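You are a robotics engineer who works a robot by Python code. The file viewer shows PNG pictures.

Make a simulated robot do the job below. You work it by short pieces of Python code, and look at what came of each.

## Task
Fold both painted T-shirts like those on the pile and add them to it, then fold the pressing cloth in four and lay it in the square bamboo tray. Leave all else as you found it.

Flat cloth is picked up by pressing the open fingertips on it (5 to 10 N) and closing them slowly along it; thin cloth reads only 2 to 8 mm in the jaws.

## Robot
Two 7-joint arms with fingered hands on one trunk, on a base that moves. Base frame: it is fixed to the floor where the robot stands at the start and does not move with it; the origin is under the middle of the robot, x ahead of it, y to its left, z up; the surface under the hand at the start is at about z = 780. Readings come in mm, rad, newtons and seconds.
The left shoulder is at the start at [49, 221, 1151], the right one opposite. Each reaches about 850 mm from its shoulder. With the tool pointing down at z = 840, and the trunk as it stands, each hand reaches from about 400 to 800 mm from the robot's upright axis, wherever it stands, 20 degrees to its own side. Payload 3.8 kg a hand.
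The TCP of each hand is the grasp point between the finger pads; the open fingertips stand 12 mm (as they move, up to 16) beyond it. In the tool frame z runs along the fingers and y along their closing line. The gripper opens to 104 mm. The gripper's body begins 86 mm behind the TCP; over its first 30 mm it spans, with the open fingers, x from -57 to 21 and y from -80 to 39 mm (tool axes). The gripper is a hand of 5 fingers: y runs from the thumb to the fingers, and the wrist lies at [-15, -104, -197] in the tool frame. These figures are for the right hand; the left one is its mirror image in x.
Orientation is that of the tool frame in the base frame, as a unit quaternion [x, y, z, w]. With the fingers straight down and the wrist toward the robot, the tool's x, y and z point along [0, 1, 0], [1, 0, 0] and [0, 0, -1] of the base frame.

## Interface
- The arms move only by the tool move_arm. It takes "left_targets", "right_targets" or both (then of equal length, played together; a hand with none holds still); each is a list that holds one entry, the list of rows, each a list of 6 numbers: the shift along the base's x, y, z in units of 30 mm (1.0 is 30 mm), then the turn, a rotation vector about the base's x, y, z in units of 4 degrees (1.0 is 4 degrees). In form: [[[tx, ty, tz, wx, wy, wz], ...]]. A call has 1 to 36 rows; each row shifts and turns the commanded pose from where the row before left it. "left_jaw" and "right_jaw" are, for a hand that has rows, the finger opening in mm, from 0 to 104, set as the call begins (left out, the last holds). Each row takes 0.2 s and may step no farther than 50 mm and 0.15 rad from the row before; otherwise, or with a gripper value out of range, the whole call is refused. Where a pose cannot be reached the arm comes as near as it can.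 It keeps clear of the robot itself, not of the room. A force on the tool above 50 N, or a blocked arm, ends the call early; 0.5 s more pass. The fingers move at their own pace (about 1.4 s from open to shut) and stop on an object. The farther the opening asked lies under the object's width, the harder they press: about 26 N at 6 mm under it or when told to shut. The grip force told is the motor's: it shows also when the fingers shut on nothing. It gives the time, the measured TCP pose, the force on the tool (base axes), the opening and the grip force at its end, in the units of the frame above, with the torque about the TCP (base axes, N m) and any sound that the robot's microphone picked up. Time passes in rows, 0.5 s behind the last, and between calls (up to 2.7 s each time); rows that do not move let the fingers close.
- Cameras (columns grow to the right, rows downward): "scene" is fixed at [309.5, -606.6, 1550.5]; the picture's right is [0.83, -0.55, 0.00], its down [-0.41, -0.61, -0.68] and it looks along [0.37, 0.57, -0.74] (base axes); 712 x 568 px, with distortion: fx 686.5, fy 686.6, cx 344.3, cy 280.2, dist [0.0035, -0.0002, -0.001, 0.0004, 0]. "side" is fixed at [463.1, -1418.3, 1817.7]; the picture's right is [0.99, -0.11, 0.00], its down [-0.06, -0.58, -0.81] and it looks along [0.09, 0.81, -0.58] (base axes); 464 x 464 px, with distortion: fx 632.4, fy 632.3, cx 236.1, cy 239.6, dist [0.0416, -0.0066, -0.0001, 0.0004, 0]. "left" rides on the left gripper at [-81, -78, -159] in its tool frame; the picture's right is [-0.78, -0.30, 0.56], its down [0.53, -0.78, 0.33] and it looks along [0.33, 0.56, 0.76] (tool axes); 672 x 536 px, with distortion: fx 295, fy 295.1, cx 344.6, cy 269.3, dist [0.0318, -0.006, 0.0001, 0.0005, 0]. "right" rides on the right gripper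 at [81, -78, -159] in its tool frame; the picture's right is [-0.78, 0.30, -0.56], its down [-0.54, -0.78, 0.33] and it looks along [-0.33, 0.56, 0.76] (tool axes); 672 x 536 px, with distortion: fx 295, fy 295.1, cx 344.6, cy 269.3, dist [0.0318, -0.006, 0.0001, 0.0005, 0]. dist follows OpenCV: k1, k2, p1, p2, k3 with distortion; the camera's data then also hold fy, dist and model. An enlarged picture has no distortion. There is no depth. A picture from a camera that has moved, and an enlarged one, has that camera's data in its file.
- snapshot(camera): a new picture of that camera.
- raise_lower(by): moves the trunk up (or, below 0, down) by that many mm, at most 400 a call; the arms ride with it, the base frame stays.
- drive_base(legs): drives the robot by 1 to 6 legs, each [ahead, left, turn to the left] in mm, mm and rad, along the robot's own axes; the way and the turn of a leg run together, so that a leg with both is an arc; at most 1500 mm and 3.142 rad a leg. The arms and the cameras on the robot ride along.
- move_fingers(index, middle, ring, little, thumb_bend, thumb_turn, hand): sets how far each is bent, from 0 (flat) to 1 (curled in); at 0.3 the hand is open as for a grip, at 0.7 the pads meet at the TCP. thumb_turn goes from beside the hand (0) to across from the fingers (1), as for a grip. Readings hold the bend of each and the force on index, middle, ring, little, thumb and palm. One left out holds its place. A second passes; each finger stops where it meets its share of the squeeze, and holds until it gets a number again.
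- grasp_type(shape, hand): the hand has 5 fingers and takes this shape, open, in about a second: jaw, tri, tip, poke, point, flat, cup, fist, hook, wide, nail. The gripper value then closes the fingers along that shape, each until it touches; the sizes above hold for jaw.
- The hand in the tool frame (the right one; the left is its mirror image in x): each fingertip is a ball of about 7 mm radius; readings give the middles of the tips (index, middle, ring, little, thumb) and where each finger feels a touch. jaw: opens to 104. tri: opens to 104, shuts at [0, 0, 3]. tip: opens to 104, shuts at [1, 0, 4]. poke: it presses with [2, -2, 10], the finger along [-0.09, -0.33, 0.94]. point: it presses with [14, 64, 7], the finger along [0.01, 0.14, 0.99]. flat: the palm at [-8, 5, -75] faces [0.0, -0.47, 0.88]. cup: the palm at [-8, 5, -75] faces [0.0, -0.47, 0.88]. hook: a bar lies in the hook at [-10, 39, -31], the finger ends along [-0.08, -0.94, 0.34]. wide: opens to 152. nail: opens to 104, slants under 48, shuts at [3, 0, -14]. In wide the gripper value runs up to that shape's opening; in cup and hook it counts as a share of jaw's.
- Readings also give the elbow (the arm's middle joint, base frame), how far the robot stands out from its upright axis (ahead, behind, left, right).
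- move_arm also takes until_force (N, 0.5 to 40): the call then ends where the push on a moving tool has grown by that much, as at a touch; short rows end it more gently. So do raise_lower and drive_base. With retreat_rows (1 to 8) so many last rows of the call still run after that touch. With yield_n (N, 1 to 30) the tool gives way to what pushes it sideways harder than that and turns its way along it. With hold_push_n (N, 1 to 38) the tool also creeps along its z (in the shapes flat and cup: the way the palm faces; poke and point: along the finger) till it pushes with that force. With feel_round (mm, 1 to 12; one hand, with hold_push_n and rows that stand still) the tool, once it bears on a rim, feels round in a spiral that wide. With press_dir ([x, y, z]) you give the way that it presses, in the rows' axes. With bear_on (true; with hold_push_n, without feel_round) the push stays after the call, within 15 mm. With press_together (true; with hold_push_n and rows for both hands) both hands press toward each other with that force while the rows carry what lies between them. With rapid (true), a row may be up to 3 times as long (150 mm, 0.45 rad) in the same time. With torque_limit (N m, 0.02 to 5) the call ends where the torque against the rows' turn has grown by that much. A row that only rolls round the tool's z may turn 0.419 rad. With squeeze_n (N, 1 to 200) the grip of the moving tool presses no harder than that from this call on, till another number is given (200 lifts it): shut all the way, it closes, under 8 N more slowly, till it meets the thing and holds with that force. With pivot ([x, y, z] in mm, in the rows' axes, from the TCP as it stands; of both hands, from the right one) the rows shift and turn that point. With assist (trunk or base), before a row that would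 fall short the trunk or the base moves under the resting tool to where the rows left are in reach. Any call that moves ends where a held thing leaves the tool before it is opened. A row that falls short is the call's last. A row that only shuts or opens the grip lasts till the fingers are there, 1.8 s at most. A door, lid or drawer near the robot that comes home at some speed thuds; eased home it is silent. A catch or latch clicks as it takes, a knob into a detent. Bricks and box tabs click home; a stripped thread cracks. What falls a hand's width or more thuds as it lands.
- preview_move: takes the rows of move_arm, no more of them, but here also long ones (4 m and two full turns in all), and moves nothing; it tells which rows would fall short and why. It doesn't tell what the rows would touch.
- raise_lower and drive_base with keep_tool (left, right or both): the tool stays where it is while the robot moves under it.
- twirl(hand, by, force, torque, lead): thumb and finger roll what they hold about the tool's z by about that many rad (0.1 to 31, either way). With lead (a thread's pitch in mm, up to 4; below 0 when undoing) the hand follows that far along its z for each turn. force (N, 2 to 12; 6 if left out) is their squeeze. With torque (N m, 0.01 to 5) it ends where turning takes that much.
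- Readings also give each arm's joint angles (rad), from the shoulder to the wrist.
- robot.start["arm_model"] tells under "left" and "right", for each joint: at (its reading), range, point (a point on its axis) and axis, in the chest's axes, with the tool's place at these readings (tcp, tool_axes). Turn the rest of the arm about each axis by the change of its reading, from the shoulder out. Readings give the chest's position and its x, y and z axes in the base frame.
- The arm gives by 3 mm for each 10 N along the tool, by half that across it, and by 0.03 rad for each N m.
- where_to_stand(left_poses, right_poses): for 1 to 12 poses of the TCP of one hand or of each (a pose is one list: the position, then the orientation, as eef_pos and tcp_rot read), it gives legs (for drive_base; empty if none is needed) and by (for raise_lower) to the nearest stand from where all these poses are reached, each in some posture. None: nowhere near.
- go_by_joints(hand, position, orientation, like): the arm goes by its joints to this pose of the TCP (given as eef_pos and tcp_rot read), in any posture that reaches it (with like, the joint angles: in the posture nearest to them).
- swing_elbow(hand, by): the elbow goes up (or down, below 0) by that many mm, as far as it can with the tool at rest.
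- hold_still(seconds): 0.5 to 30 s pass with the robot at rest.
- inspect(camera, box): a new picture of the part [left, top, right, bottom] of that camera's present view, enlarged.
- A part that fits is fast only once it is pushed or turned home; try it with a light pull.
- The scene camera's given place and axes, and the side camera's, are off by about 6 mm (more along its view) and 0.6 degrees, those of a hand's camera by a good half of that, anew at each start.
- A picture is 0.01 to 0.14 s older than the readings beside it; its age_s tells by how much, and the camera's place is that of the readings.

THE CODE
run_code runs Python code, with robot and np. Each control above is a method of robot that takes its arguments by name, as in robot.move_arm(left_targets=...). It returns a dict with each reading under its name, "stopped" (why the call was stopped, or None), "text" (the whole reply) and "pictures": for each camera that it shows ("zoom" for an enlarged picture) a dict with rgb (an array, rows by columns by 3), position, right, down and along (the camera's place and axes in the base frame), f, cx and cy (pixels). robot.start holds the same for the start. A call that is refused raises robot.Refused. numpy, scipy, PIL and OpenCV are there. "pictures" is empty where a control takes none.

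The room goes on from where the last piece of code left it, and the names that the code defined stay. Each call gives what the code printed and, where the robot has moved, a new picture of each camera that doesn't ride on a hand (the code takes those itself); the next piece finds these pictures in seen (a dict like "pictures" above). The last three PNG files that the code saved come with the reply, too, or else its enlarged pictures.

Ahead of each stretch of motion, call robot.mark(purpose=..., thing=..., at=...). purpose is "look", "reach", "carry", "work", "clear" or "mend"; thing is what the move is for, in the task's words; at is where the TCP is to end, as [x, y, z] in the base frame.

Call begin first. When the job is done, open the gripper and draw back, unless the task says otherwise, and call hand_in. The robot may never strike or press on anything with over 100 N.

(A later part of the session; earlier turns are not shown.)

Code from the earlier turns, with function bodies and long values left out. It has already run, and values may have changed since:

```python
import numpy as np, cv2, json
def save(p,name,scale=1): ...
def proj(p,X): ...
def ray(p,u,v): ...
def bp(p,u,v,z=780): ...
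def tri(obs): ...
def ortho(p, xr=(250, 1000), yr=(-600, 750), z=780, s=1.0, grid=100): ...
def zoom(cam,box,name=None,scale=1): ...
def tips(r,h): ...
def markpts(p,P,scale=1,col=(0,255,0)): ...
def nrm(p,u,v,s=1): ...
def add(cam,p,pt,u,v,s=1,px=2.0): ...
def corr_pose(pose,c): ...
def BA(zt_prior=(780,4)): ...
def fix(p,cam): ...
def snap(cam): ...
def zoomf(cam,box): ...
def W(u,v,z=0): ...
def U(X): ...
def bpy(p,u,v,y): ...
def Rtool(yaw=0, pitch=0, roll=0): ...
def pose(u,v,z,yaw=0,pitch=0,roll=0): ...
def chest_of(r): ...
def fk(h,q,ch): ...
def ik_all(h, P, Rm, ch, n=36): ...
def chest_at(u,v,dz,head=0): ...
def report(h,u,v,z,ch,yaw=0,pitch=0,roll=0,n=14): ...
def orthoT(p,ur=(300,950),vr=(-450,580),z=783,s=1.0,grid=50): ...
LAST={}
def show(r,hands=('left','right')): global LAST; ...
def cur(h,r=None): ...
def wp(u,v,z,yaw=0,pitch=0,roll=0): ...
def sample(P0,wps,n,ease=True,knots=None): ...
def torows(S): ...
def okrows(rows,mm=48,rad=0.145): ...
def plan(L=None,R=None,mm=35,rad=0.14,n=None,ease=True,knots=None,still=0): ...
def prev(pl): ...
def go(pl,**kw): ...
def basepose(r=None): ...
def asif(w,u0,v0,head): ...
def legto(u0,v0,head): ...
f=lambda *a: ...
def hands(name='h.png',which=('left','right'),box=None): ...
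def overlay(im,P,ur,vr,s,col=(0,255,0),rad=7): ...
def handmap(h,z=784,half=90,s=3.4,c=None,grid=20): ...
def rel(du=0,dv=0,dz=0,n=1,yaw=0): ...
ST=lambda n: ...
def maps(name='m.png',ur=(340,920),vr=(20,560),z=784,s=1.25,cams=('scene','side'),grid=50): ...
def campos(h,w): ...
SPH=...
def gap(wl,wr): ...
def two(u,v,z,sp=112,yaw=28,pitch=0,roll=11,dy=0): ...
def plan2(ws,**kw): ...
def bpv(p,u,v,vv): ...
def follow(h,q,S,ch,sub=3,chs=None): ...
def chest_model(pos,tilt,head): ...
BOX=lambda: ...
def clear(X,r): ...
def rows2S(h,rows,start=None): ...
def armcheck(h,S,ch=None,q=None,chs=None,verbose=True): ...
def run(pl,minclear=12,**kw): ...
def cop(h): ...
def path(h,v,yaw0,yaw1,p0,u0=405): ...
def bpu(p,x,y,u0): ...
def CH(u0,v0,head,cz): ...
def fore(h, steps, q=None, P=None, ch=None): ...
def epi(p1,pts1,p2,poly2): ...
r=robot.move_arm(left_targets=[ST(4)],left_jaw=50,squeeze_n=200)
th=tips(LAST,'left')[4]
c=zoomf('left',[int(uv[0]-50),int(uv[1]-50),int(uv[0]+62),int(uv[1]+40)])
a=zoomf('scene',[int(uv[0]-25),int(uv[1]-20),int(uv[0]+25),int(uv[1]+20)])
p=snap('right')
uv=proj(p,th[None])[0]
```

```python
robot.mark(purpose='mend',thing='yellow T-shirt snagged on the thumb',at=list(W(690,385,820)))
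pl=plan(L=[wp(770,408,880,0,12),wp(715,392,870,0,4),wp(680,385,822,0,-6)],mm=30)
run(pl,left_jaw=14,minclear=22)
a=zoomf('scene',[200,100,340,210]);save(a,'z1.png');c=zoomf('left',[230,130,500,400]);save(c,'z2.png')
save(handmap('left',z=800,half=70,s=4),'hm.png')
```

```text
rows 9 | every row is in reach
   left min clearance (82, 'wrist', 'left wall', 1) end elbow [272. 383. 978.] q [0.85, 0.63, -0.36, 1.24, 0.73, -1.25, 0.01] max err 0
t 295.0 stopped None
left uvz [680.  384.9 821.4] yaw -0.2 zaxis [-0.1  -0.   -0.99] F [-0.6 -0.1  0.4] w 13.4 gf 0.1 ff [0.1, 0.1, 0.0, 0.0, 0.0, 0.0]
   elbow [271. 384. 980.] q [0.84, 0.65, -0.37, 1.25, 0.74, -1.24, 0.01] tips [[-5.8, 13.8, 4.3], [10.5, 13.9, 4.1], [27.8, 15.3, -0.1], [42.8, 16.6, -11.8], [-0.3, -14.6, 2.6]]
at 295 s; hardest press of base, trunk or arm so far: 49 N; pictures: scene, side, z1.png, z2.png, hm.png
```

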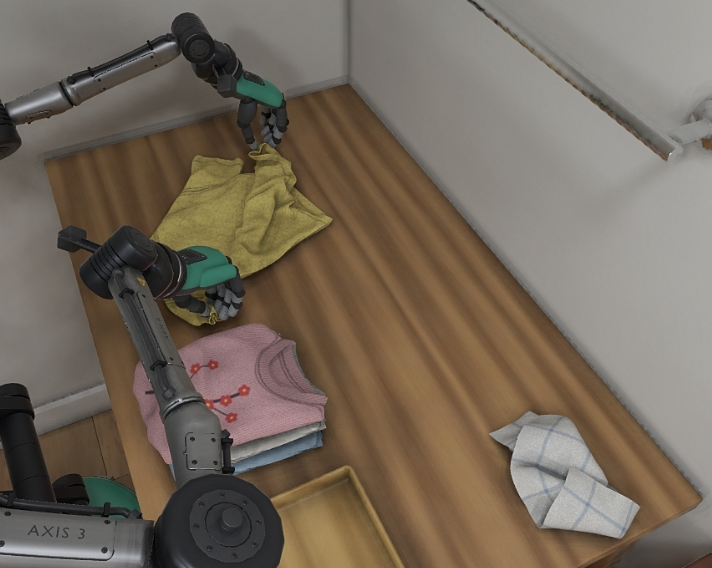

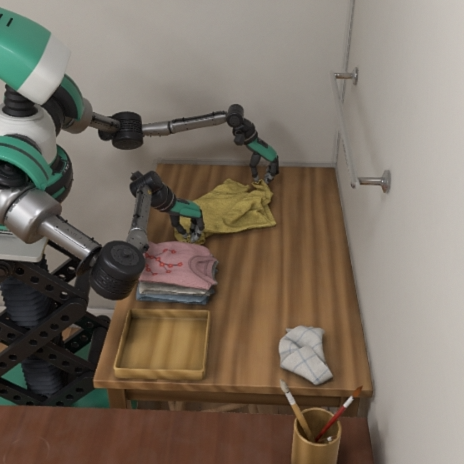

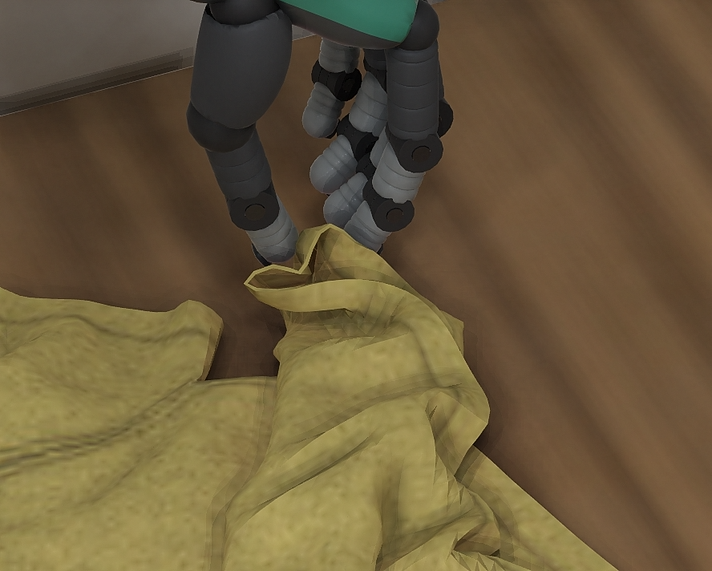

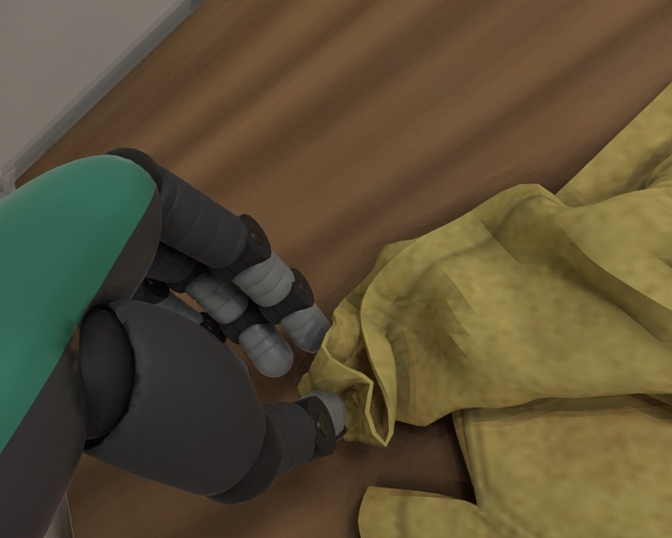

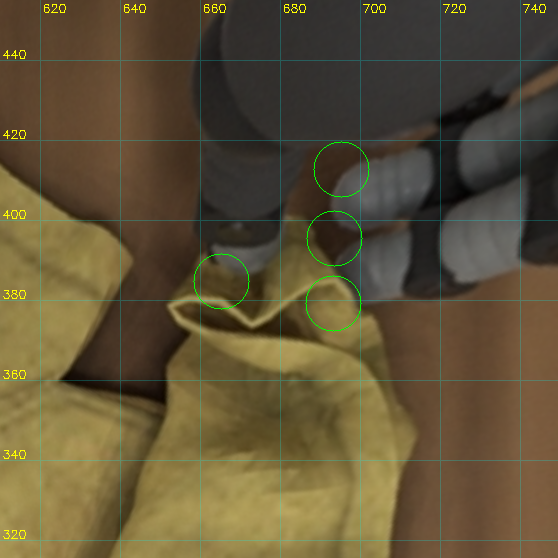

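```python
pl=plan(L=[wp(671,368,835,-35,-8),wp(668,360,806,-55,-10)],mm=30,still=5)
run(pl,hold_push_n=10,minclear=18)
print(cop('left'))
a=zoomf('scene',[200,100,340,210]);save(a,'z1.png');c=zoomf('left',[230,130,500,400]);save(c,'z2.png')
```

```text
rows 14 | every row is in reach
   left min clearance (95, 'wrist', 'left wall', 6) end elbow [ 318.  364. 1012.] q [1.07, 0.55, -0.47, 0.85, 1.12, -1.44, -1.1] max err 0
t 298.3 stopped None
left uvz [665.2 359.9 797.8] yaw -55.2 zaxis [-0.09  0.14 -0.99] F [-1.5  3.6 14. ] w 15.5 gf 0.1 ff [0.0, 0.0, 0.1, 0.1, 0.1, 0.0]
   elbow [ 315.  362. 1008.] q [1.05, 0.55, -0.46, 0.84, 1.12, -1.42, -1.12] tips [[-5.3, 13.4, 3.0], [11.1, 16.5, 5.3], [27.8, 15.3, -0.1], [42.8, 16.6, -11.8], [0.9, -14.9, 2.5]]
[-6.8 15.7  9.5]
at 298 s; hardest press of base, trunk or arm so far: 49 N; pictures: scene, side, z1.png, z2.png
```

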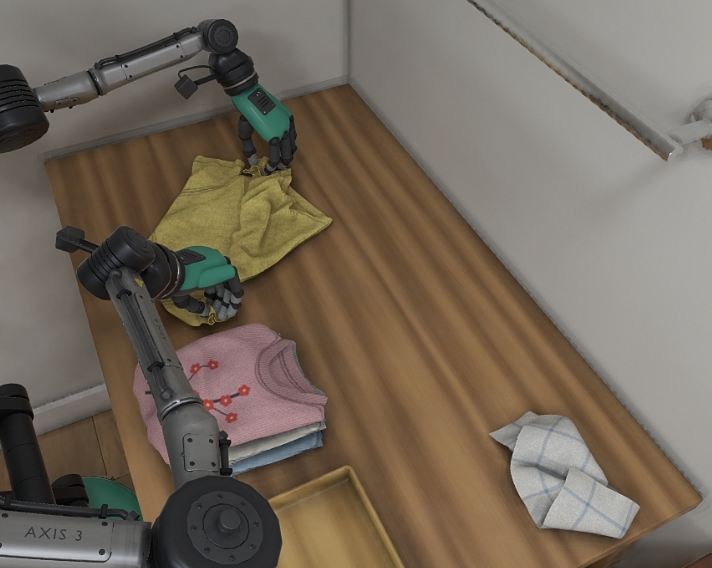

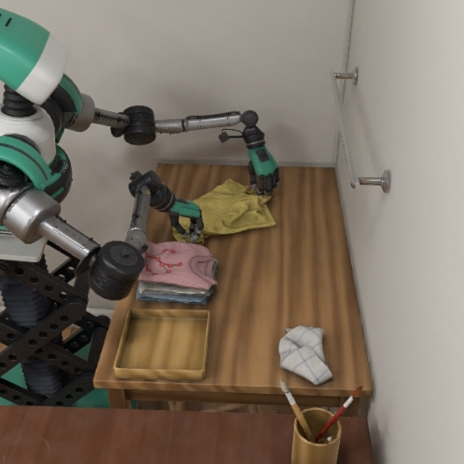

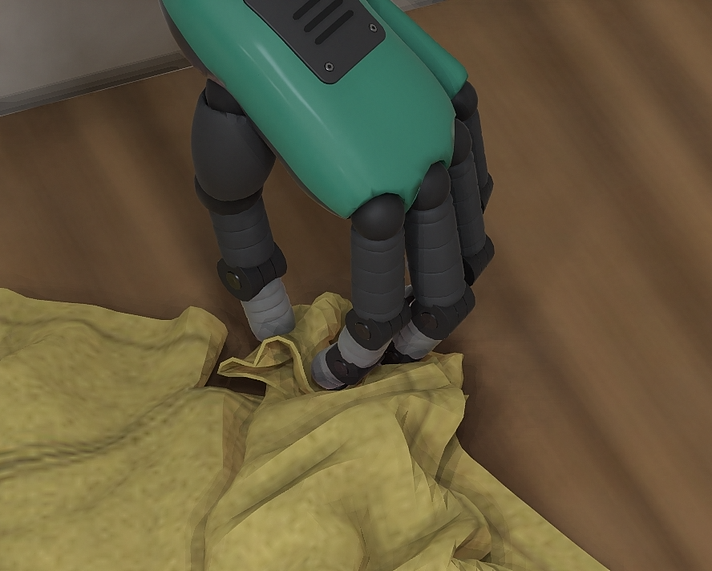

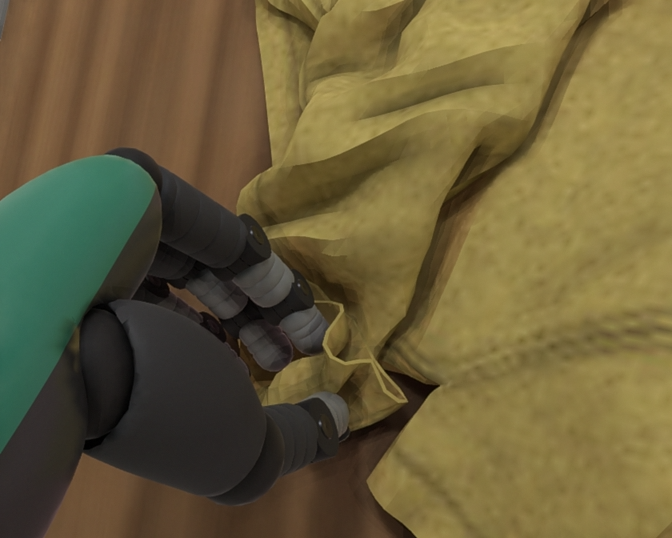

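```python
dd=np.array([np.cos(np.radians(-55)),np.sin(np.radians(-55))])*-20
r=robot.move_arm(left_targets=[rel(dd[0],dd[1],4,3)+ST(3)],left_jaw=66,hold_push_n=11);show(r,['left'])
print(cop('left'))
a=zoomf('scene',[200,100,340,210]);save(a,'z1.png');c=zoomf('left',[230,130,500,450]);save(c,'z2.png')
```

```text
t 300.0 stopped None
left uvz [655.4 373.4 799.1] yaw -55.2 zaxis [-0.09  0.13 -0.99] F [ 0.9 -0.8  7.3] w 36.4 gf 8.2 ff [0.0, 0.0, 0.1, 0.0, 0.0, 0.0]
   elbow [ 305.  373. 1002.] q [1.02, 0.59, -0.44, 0.89, 1.15, -1.44, -1.13] tips [[-5.9, 26.8, 3.8], [10.4, 23.9, 2.3], [27.0, 32.0, 0.1], [43.2, 34.2, -11.9], [-2.5, -7.3, -1.8]]
[-7.1 28.5  7.7]
at 301 s; hardest press of base, trunk or arm so far: 49 N; pictures: scene, side, z1.png, z2.png
```

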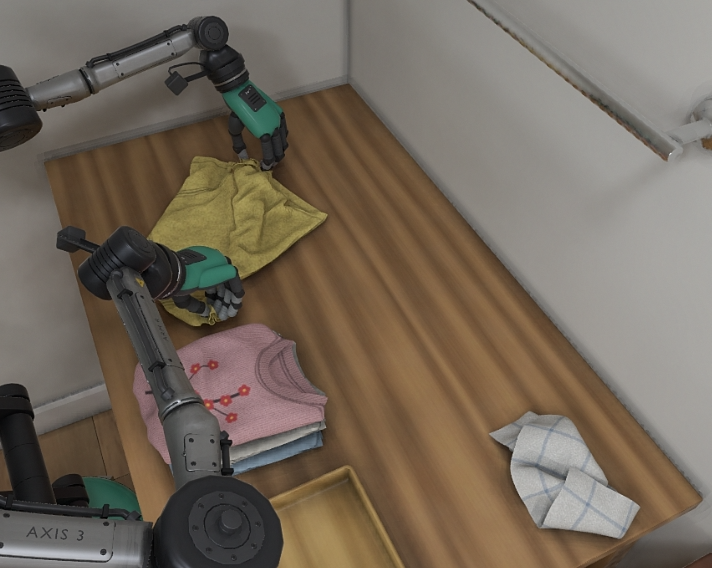

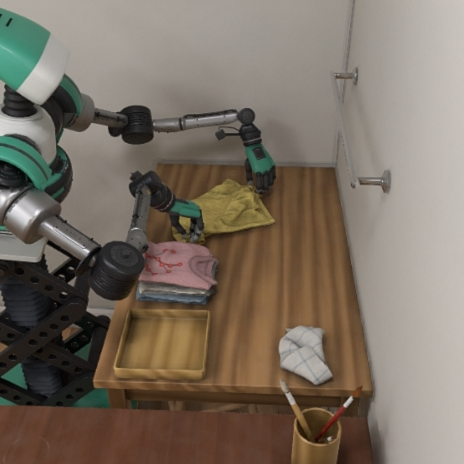

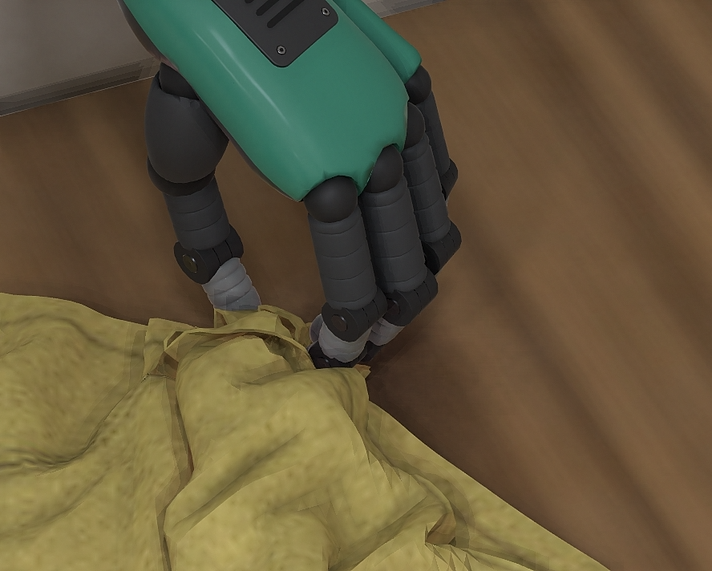

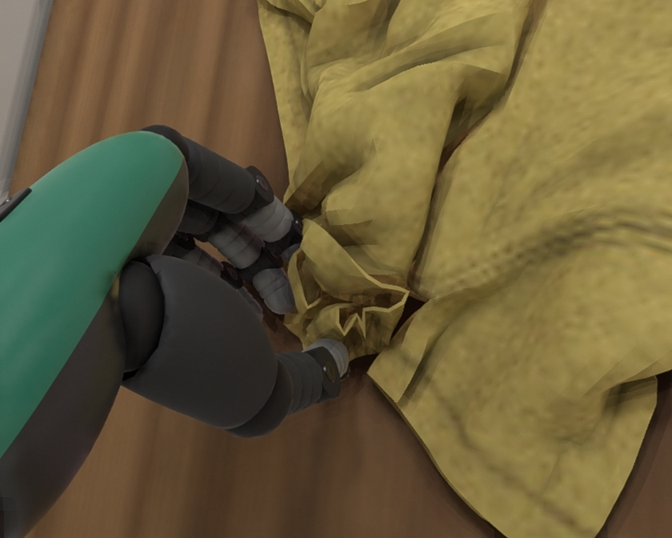

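```python
r=robot.hold_still(seconds=0.5);show(r,['left'])
p=snap('left');th=tips(LAST,'left')[4];uv=proj(p,th[None])[0];print(uv)
c=zoomf('left',[int(uv[0]-70),int(uv[1]-90),int(uv[0]+90),int(uv[1]+40)]);save(c,'z1.png')
p=snap('scene');uv=proj(p,th[None])[0];a=zoomf('scene',[int(uv[0]-30),int(uv[1]-25),int(uv[0]+45),int(uv[1]+35)]);save(a,'z2.png')
p=snap('side');uv=proj(p,th[None])[0];a=zoomf('side',[int(uv[0]-20),int(uv[1]-20),int(uv[0]+30),int(uv[1]+30)]);save(a,'z3.png')
```

```text
t 301.3 stopped None
left uvz [654.6 373.8 798.1] yaw -55.3 zaxis [-0.09  0.14 -0.99] F [ 1.3 -1.9  7.4] w 26.2 gf 0.4 ff [0.1, 0.0, 0.0, 0.0, 0.0, 0.1]
   elbow [ 304.  372. 1005.] q [1.02, 0.59, -0.44, 0.88, 1.14, -1.44, -1.13] tips [[-5.7, 23.1, 4.1], [11.5, 14.6, 2.9], [27.3, 14.5, 0.1], [42.6, 16.1, -11.3], [0.0, -19.0, 1.8]]
[363.92550118 346.57485827]
at 301 s; hardest press of base, trunk or arm so far: 49 N; pictures: scene, side, z1.png, z2.png, z3.png
```

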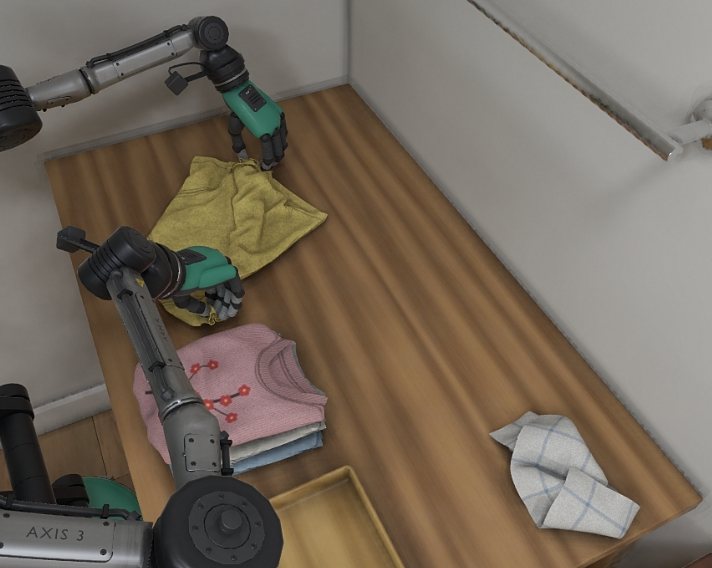

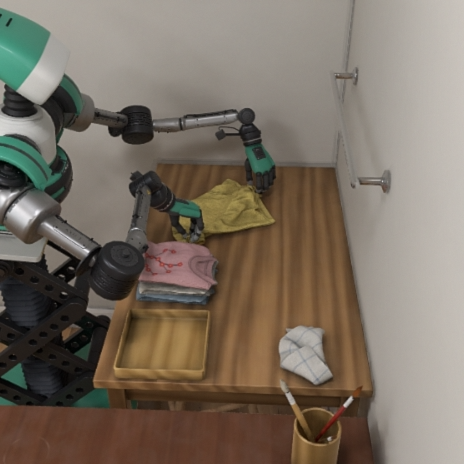

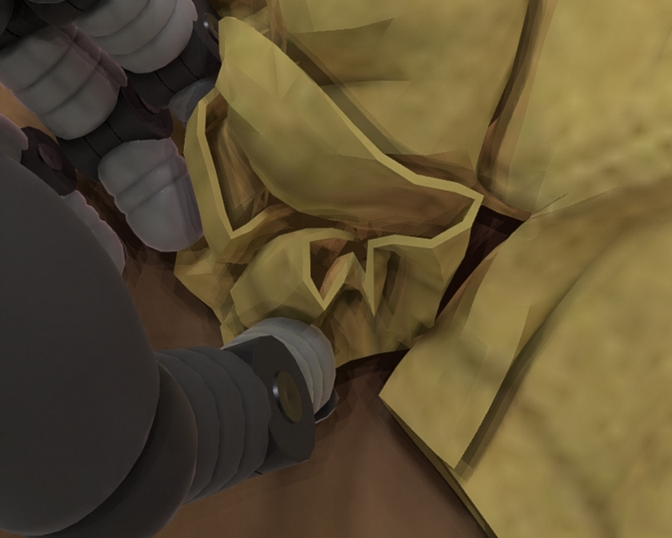

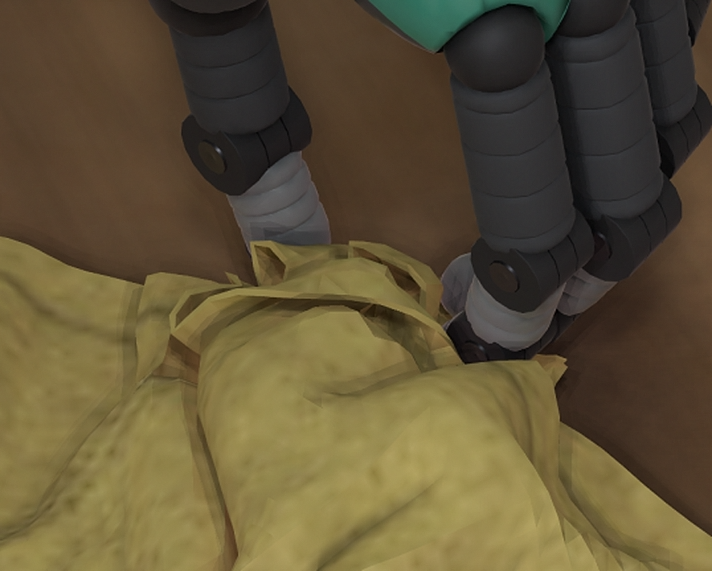

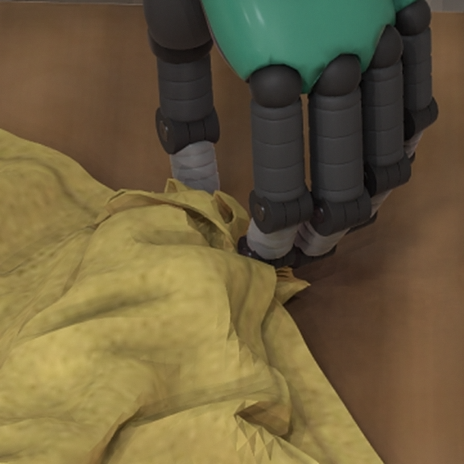

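```python
pl=plan(L=[wp(652,380,838,-45,-4)],n=2,still=2)
run(pl,left_jaw=60,minclear=18)
p=snap('left');th=tips(LAST,'left')[4];uv=proj(p,th[None])[0];print(uv)
c=zoomf('left',[int(uv[0]-90),int(uv[1]-140),int(uv[0]+130),int(uv[1]+40)]);save(c,'z1.png')
a=zoomf('scene',[190,100,330,210]);save(a,'z2.png')
```

```text
rows 4 | every row is in reach
   left min clearance (66, 'wrist', 'left wall', 2) end elbow [278. 392. 997.] q [0.92, 0.68, -0.34, 1.09, 1.18, -1.42, -0.9] max err 0
t 302.4 stopped None
left uvz [650.2 382.6 834. ] yaw -44.9 zaxis [-0.06  0.06 -1.  ] F [-0.4 -0.1  0.3] w 58.0 gf 0.0 ff [0.0, 0.0, 0.1, 0.0, 0.0, 0.0]
   elbow [282. 392. 995.] q [0.92, 0.67, -0.34, 1.09, 1.17, -1.42, -0.9] tips [[-6.2, 37.0, 4.1], [10.9, 36.6, 4.4], [27.9, 36.4, 0.5], [42.6, 40.4, -11.7], [0.3, -37.5, 2.7]]
[372.7056501  374.38363001]
at 303 s; hardest press of base, trunk or arm so far: 49 N; pictures: scene, side, z1.png, z2.png
```

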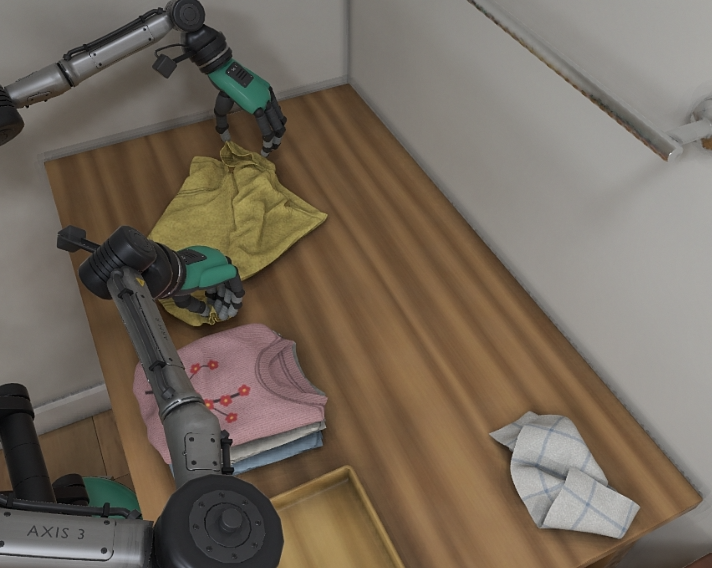

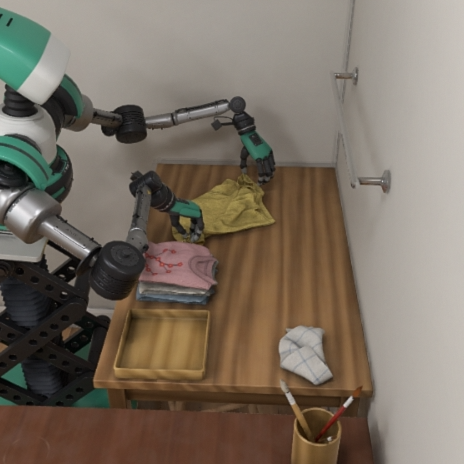

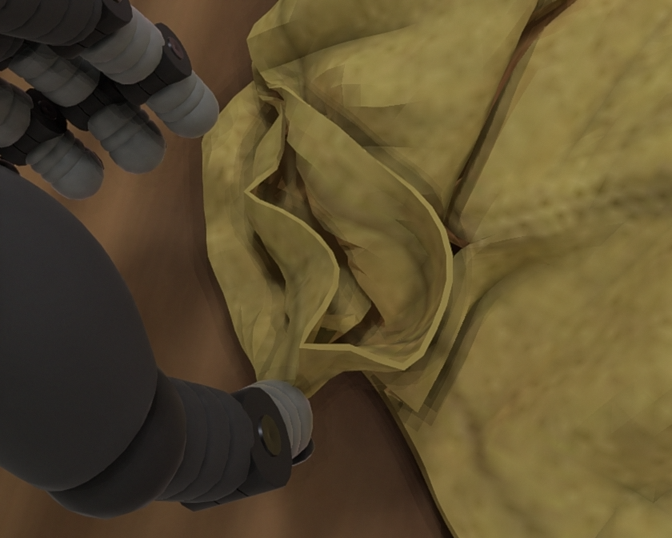

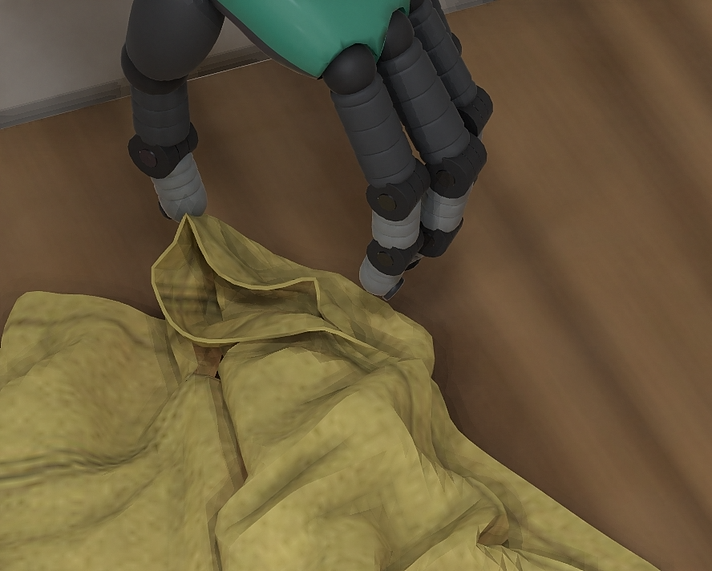

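```python
robot.mark(purpose='mend',thing='yellow T-shirt snagged on the thumb',at=list(W(660,340,945)))
r=robot.move_arm(right_targets=[rel(0,0,-14,1)+ST(3)],right_jaw=56);show(r,['right'])
L=[wp(655,365,890,-50,6),wp(660,340,945,-55,15)];R=[wp(482,68,850,33,2,0),wp(500,80,880,28,2,5)]
pl=plan(L=L,R=R,mm=30);run(pl,left_jaw=20,minclear=20)
a=zoomf('scene',[130,60,370,340]);save(a,'z1.png');b=zoomf('side',[170,120,310,260]);save(b,'z2.png');hands()
```

```text
t 304.1 stopped None
right uvz [480.1  63.9 813.3] yaw 34.9 zaxis [ 0.05 -0.03 -1.  ] F [-0.4  0.5 -0.7] w 55.6 gf 0.1 ff [0.0, 0.0, 0.0, 0.1, 0.1, 0.0]
   elbow [ 384. -333. 1011.] q [1.19, 0.5, -1.52, 2.07, 0.46, -1.3, 1.07] tips [[6.0, 35.0, 4.4], [-10.7, 34.7, 4.1], [-27.6, 35.0, 0.7], [-42.6, 36.9, -12.4], [0.1, -36.3, 3.4]]
rows 6 | every row is in reach
   left min clearance (47, 'wrist', 'left wall', 5) end elbow [ 282.  395. 1005.] q [0.95, 0.67, -0.17, 1.18, 1.44, -1.51, -1.01] max err 0
   right min clearance (100, 'wrist', 'pile', 1) end elbow [ 393. -326. 1026.] q [1.24, 0.48, -1.36, 2.06, 0.62, -1.36, 1.13] max err 0
t 305.7 stopped None
left uvz [660.3 339.1 944.3] yaw -54.7 zaxis [ 0.15 -0.21 -0.96] F [ 0.   0.4 -1. ] w 17.6 gf 0.0 ff [0.0, 0.0, 0.0, 0.0, 0.1, 0.0]
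   elbow [ 283.  396. 1003.] q [0.94, 0.66, -0.16, 1.19, 1.43, -1.51, -1.0] tips [[-6.4, 17.6, 4.3], [11.8, 16.0, 4.4], [27.7, 17.0, -0.4], [42.0, 18.6, -11.3], [0.3, -18.1, 2.9]]
right uvz [501.2  80.6 880.7] yaw 28.1 zaxis [-0.01  0.1  -1.  ] F [-0.6 -0.2  0.3] w 55.6 gf 0.2 ff [0.1, 0.1, 0.1, 0.0, 0.1, 0.0]
   elbow [ 394. -324. 1026.] q [1.24, 0.48, -1.36, 2.07, 0.62, -1.36, 1.14] tips [[6.0, 35.0, 4.4], [-10.7, 34.7, 4.1], [-27.6, 35.0, 0.7], [-42.6, 36.9, -12.4], [0.1, -36.3, 3.4]]
at 307 s; hardest press of base, trunk or arm so far: 49 N; pictures: scene, side, z1.png, z2.png, h.png
```

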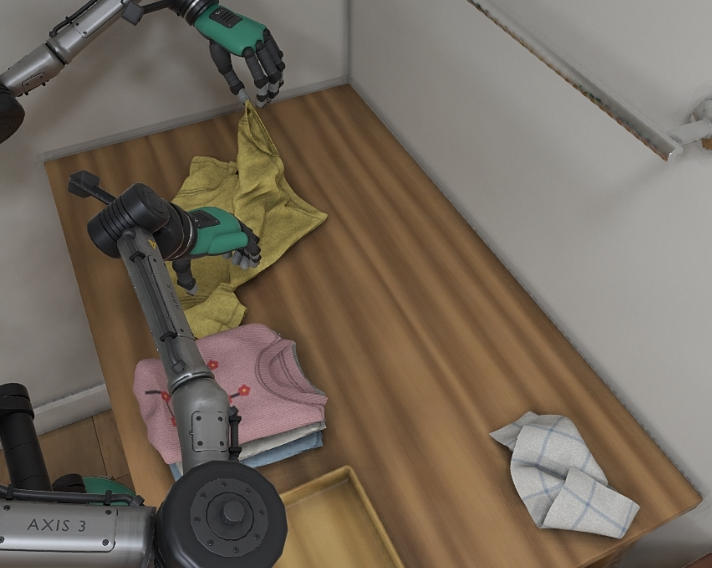

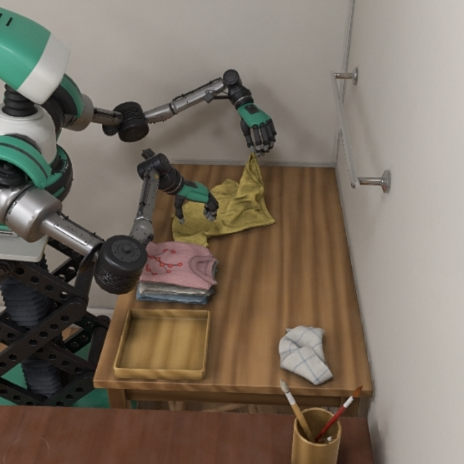

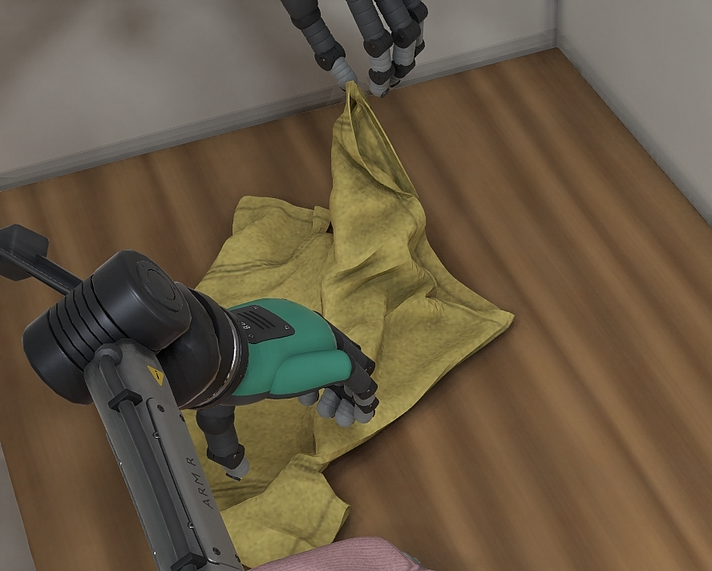

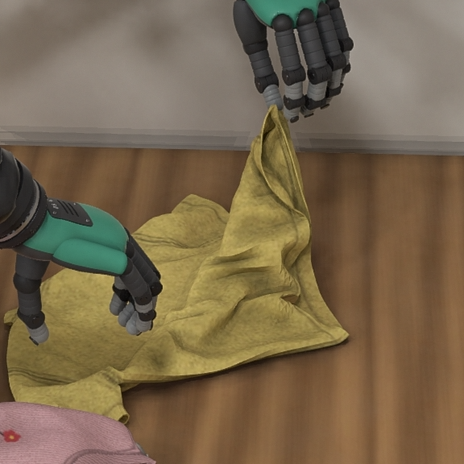

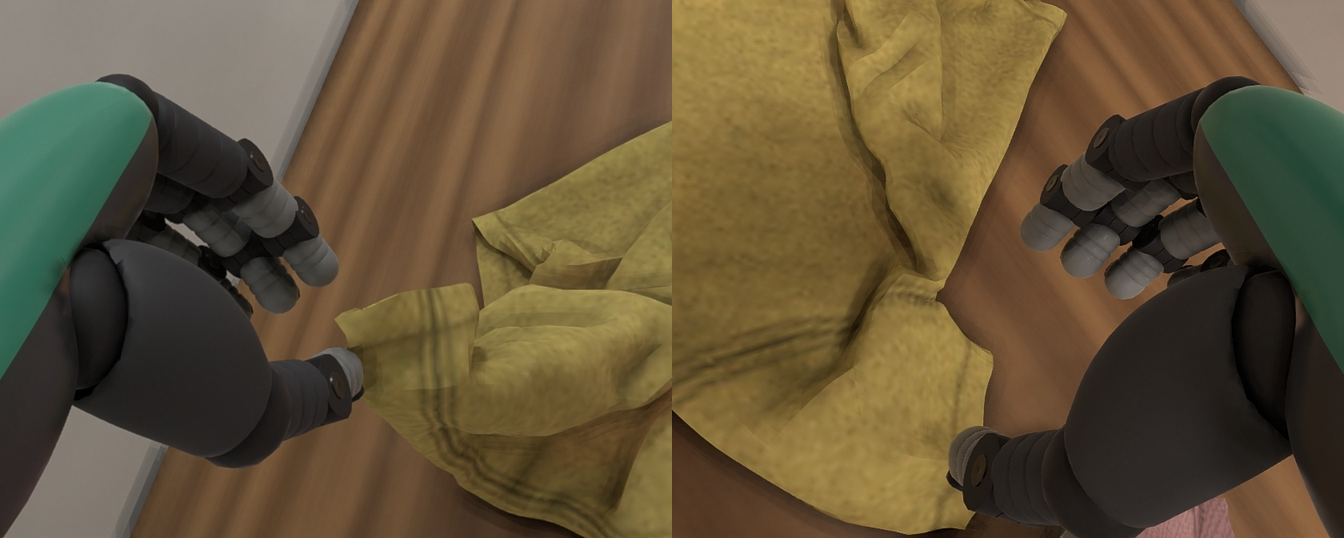

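```python
wl=wp(662,292,975,-55,15)
th=wl[0]+wl[1].apply([0,-18,10]);print(U(th).round())
for yaw,rol,pit in[(-10,60,0),(0,55,0),(-20,60,0),(0,50,10)]:
    w=wp(658,305,905,yaw,pit,rol);z=w[1].apply([0,0,1]);pre=(w[0]-70*z,w[1])
    pl=plan(L=[wl],R=[wp(560,150,925,yaw*.6+10,pit,rol*.6),pre,w],mm=35)
    prev(pl);armcheck('right',rows2S('right',pl['right_targets'][0]));print(gap(wl,w),U(z).round(2))
armcheck('left',rows2S('left',pl['left_targets'][0]));print(SPH)
```

```text
[654. 304. 961.]
rows 15 | every row is in reach
   right min clearance (41, 'elbow', 'pile', 12) end elbow [ 362. -139.  978.] q [1.04, -0.19, -1.1, 1.07, 0.03, -0.67, 1.97] max err 0
(np.float64(21.0), (np.int64(3), np.int64(1))) [ 0.15  0.85 -0.5 ]
rows 16 | every row is in reach
   right min clearance (66, 'elbow', 'pile', 12) end elbow [ 377. -143.  997.] q [1.12, -0.17, -1.11, 1.01, 0.4, -0.61, 1.6] max err 0
(np.float64(14.0), (np.int64(3), np.int64(1))) [ 0.    0.82 -0.57]
rows 15 | every row is in reach
   right min clearance (38, 'elbow', 'pile', 12) end elbow [ 358. -124.  982.] q [1.05, -0.24, -1.16, 1.06, -0.16, -0.84, 2.25] max err 0
(np.float64(23.0), (np.int64(3), np.int64(1))) [ 0.3   0.81 -0.5 ]
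rows 15 | every row is in reach
   right min clearance (64, 'elbow', 'pile', 13) end elbow [ 375. -143.  994.] q [1.11, -0.17, -1.16, 1.05, 0.16, -0.63, 1.68] max err 0
(np.float64(3.0), (np.int64(3), np.int64(1))) [ 0.11  0.77 -0.63]
   left min clearance (50, 'wrist', 'left wall', 1) end elbow [ 290.  387. 1002.] q [0.96, 0.63, -0.2, 1.31, 1.4, -1.51, -0.85] max err 0
[((87, -88, -173), 26), ((13, 28, -88), 13), ((11, 37, -45), 11), ((6, 23, 4), 8), ((-15, -104, -197), 48), ((-12, -60, -150), 42), ((5, -10, -110), 20)]
at 307 s; hardest press of base, trunk or arm so far: 49 N; pictures: scene, side
```

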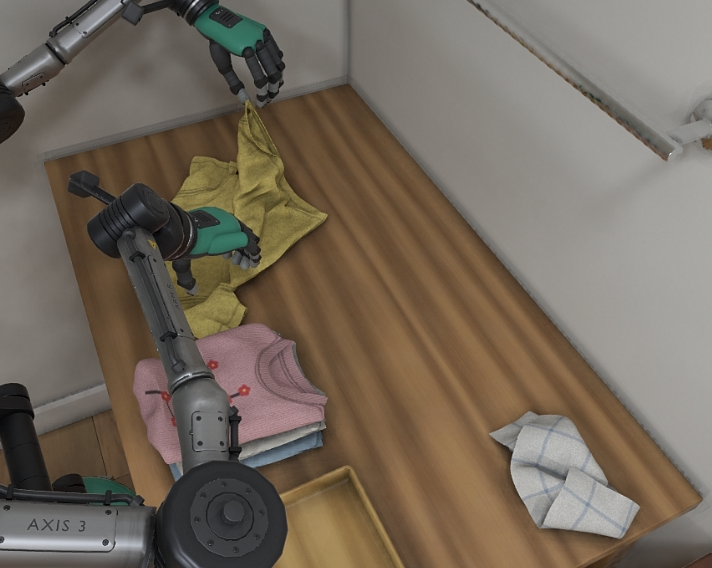

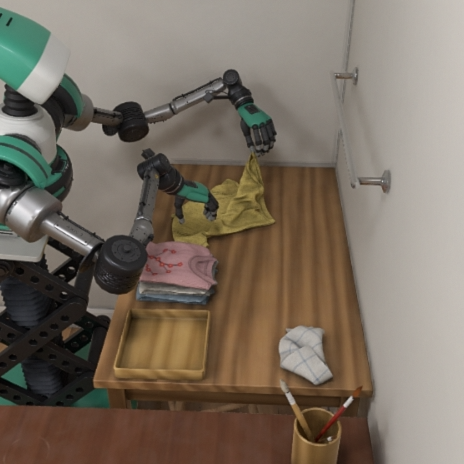

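```python
w=wp(658,305,892,-5,0,58);z=w[1].apply([0,0,1]);pre=(w[0]-65*z,w[1]);print(gap(wl,w),gap(wl,pre))
pl=plan(L=[wl],R=[wp(570,160,925,8,0,35),pre],mm=35)
SL=rows2S('left',pl['left_targets'][0]);SR=rows2S('right',pl['right_targets'][0]);print(min(gap(a,b)[0] for a,b in zip(SL,SR)))
run(pl,right_jaw=84,minclear=20)
a=zoomf('scene',[170,40,370,260]);save(a,'z1.png');b=zoomf('side',[190,120,310,240]);save(b,'z2.png');hands()
```

```text
(np.float64(24.0), (np.int64(3), np.int64(1))) (np.float64(34.0), (np.int64(3), np.int64(3)))
34.0
rows 11 | every row is in reach
   left min clearance (50, 'wrist', 'left wall', 1) end elbow [ 290.  387. 1002.] q [0.96, 0.63, -0.2, 1.31, 1.4, -1.51, -0.85] max err 0
   right min clearance (45, 'elbow', 'pile', 11) end elbow [ 374. -199.  971.] q [1.03, 0.02, -1.07, 1.34, 0.28, -0.74, 1.76] max err 0
t 309.8 stopped None
left uvz [663.1 291.2 974.4] yaw -54.8 zaxis [ 0.15 -0.21 -0.97] F [ 0.4 -0.   0.2] w 19.5 gf 0.1 ff [0.0, 0.0, 0.0, 0.0, 0.1, 0.0]
   elbow [ 293.  385. 1003.] q [0.97, 0.63, -0.2, 1.31, 1.4, -1.51, -0.85] tips [[-6.4, 17.6, 4.3], [10.8, 17.0, 3.8], [27.7, 17.0, -0.4], [42.0, 19.8, -11.8], [0.3, -18.1, 2.9]]
right uvz [649.8 250.5 925.9] yaw -4.6 zaxis [ 0.07  0.84 -0.53] F [-0.9 -0.1  0.2] w 85.7 gf 0.1 ff [0.1, 0.1, 0.0, 0.0, 0.0, 0.0]
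   elbow [ 376. -201.  972.] q [1.03, 0.03, -1.07, 1.35, 0.29, -0.74, 1.75] tips [[6.0, 48.0, 4.0], [-11.7, 48.4, 3.9], [-27.8, 49.4, 0.4], [-42.6, 48.8, -15.3], [0.0, -49.4, 3.0]]
at 310 s; hardest press of base, trunk or arm so far: 49 N; pictures: scene, side, z1.png, z2.png, h.png
```

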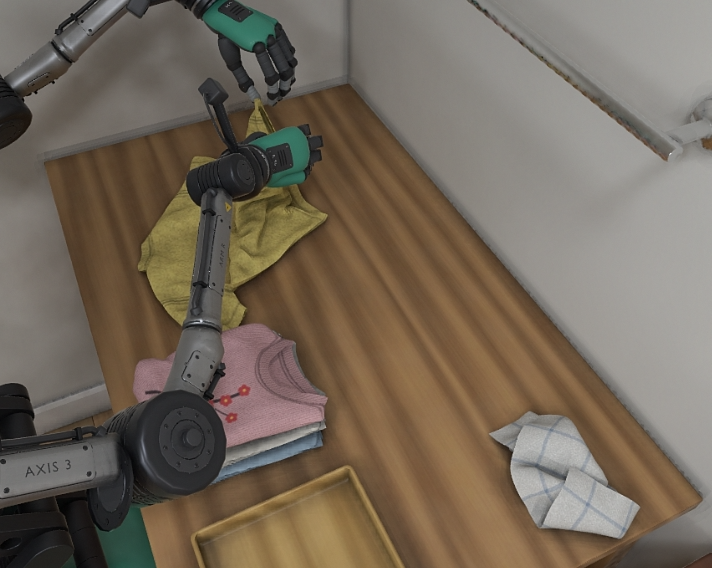

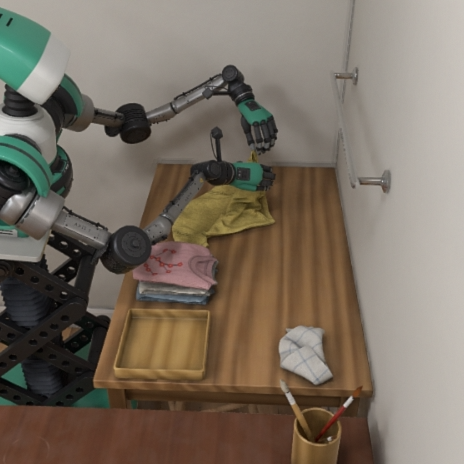

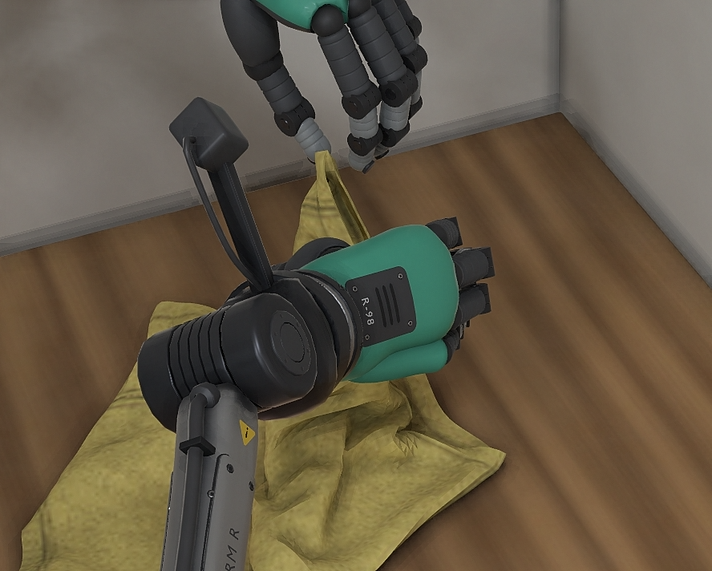

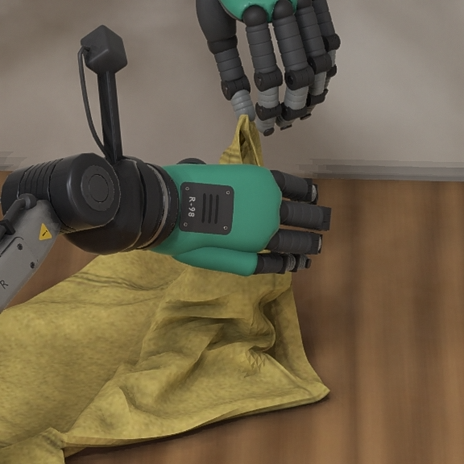

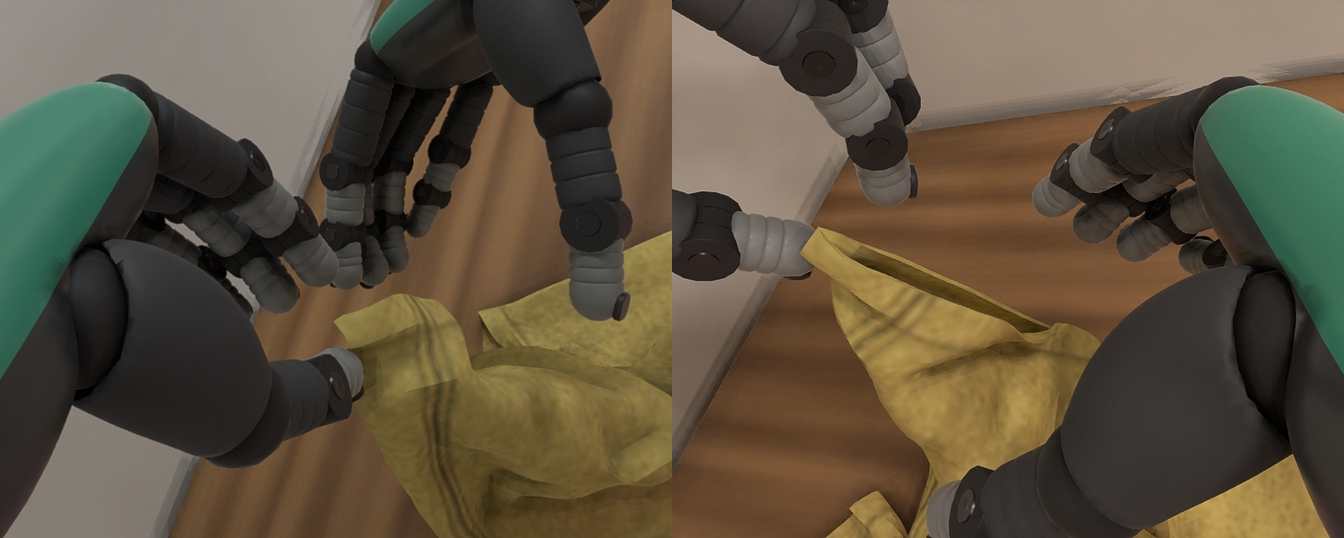

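```python
d=zoomf('right',[80,200,200,320]);save(d,'z3.png')
w=wp(655,314,897,-5,0,58);print(gap(cur('left'),w))
pl=plan(R=[w],mm=28);run(pl,minclear=20)
hands()
```

```text
(np.float64(12.0), (np.int64(3), np.int64(1)))
rows 4 | every row is in reach
   right min clearance (43, 'elbow', 'pile', 1) end elbow [ 364. -132.  985.] q [1.06, -0.21, -1.09, 1.0, 0.18, -0.61, 1.8] max err 0
t 311.3 stopped None
right uvz [656.3 314.6 897.3] yaw -4.9 zaxis [ 0.07  0.85 -0.53] F [-1.1 -0.7  0.5] w 85.7 gf 0.1 ff [0.1, 0.1, 0.1, 0.0, 0.0, 0.1]
   elbow [ 382. -140. 1009.] q [1.18, -0.17, -1.27, 1.0, 0.24, -0.59, 1.98] tips [[6.0, 48.0, 4.0], [-11.7, 48.4, 3.9], [-27.8, 49.4, 0.4], [-42.6, 48.8, -15.3], [0.0, -49.4, 3.0]]
at 312 s; hardest press of base, trunk or arm so far: 49 N; pictures: scene, side, z3.png, h.png
```

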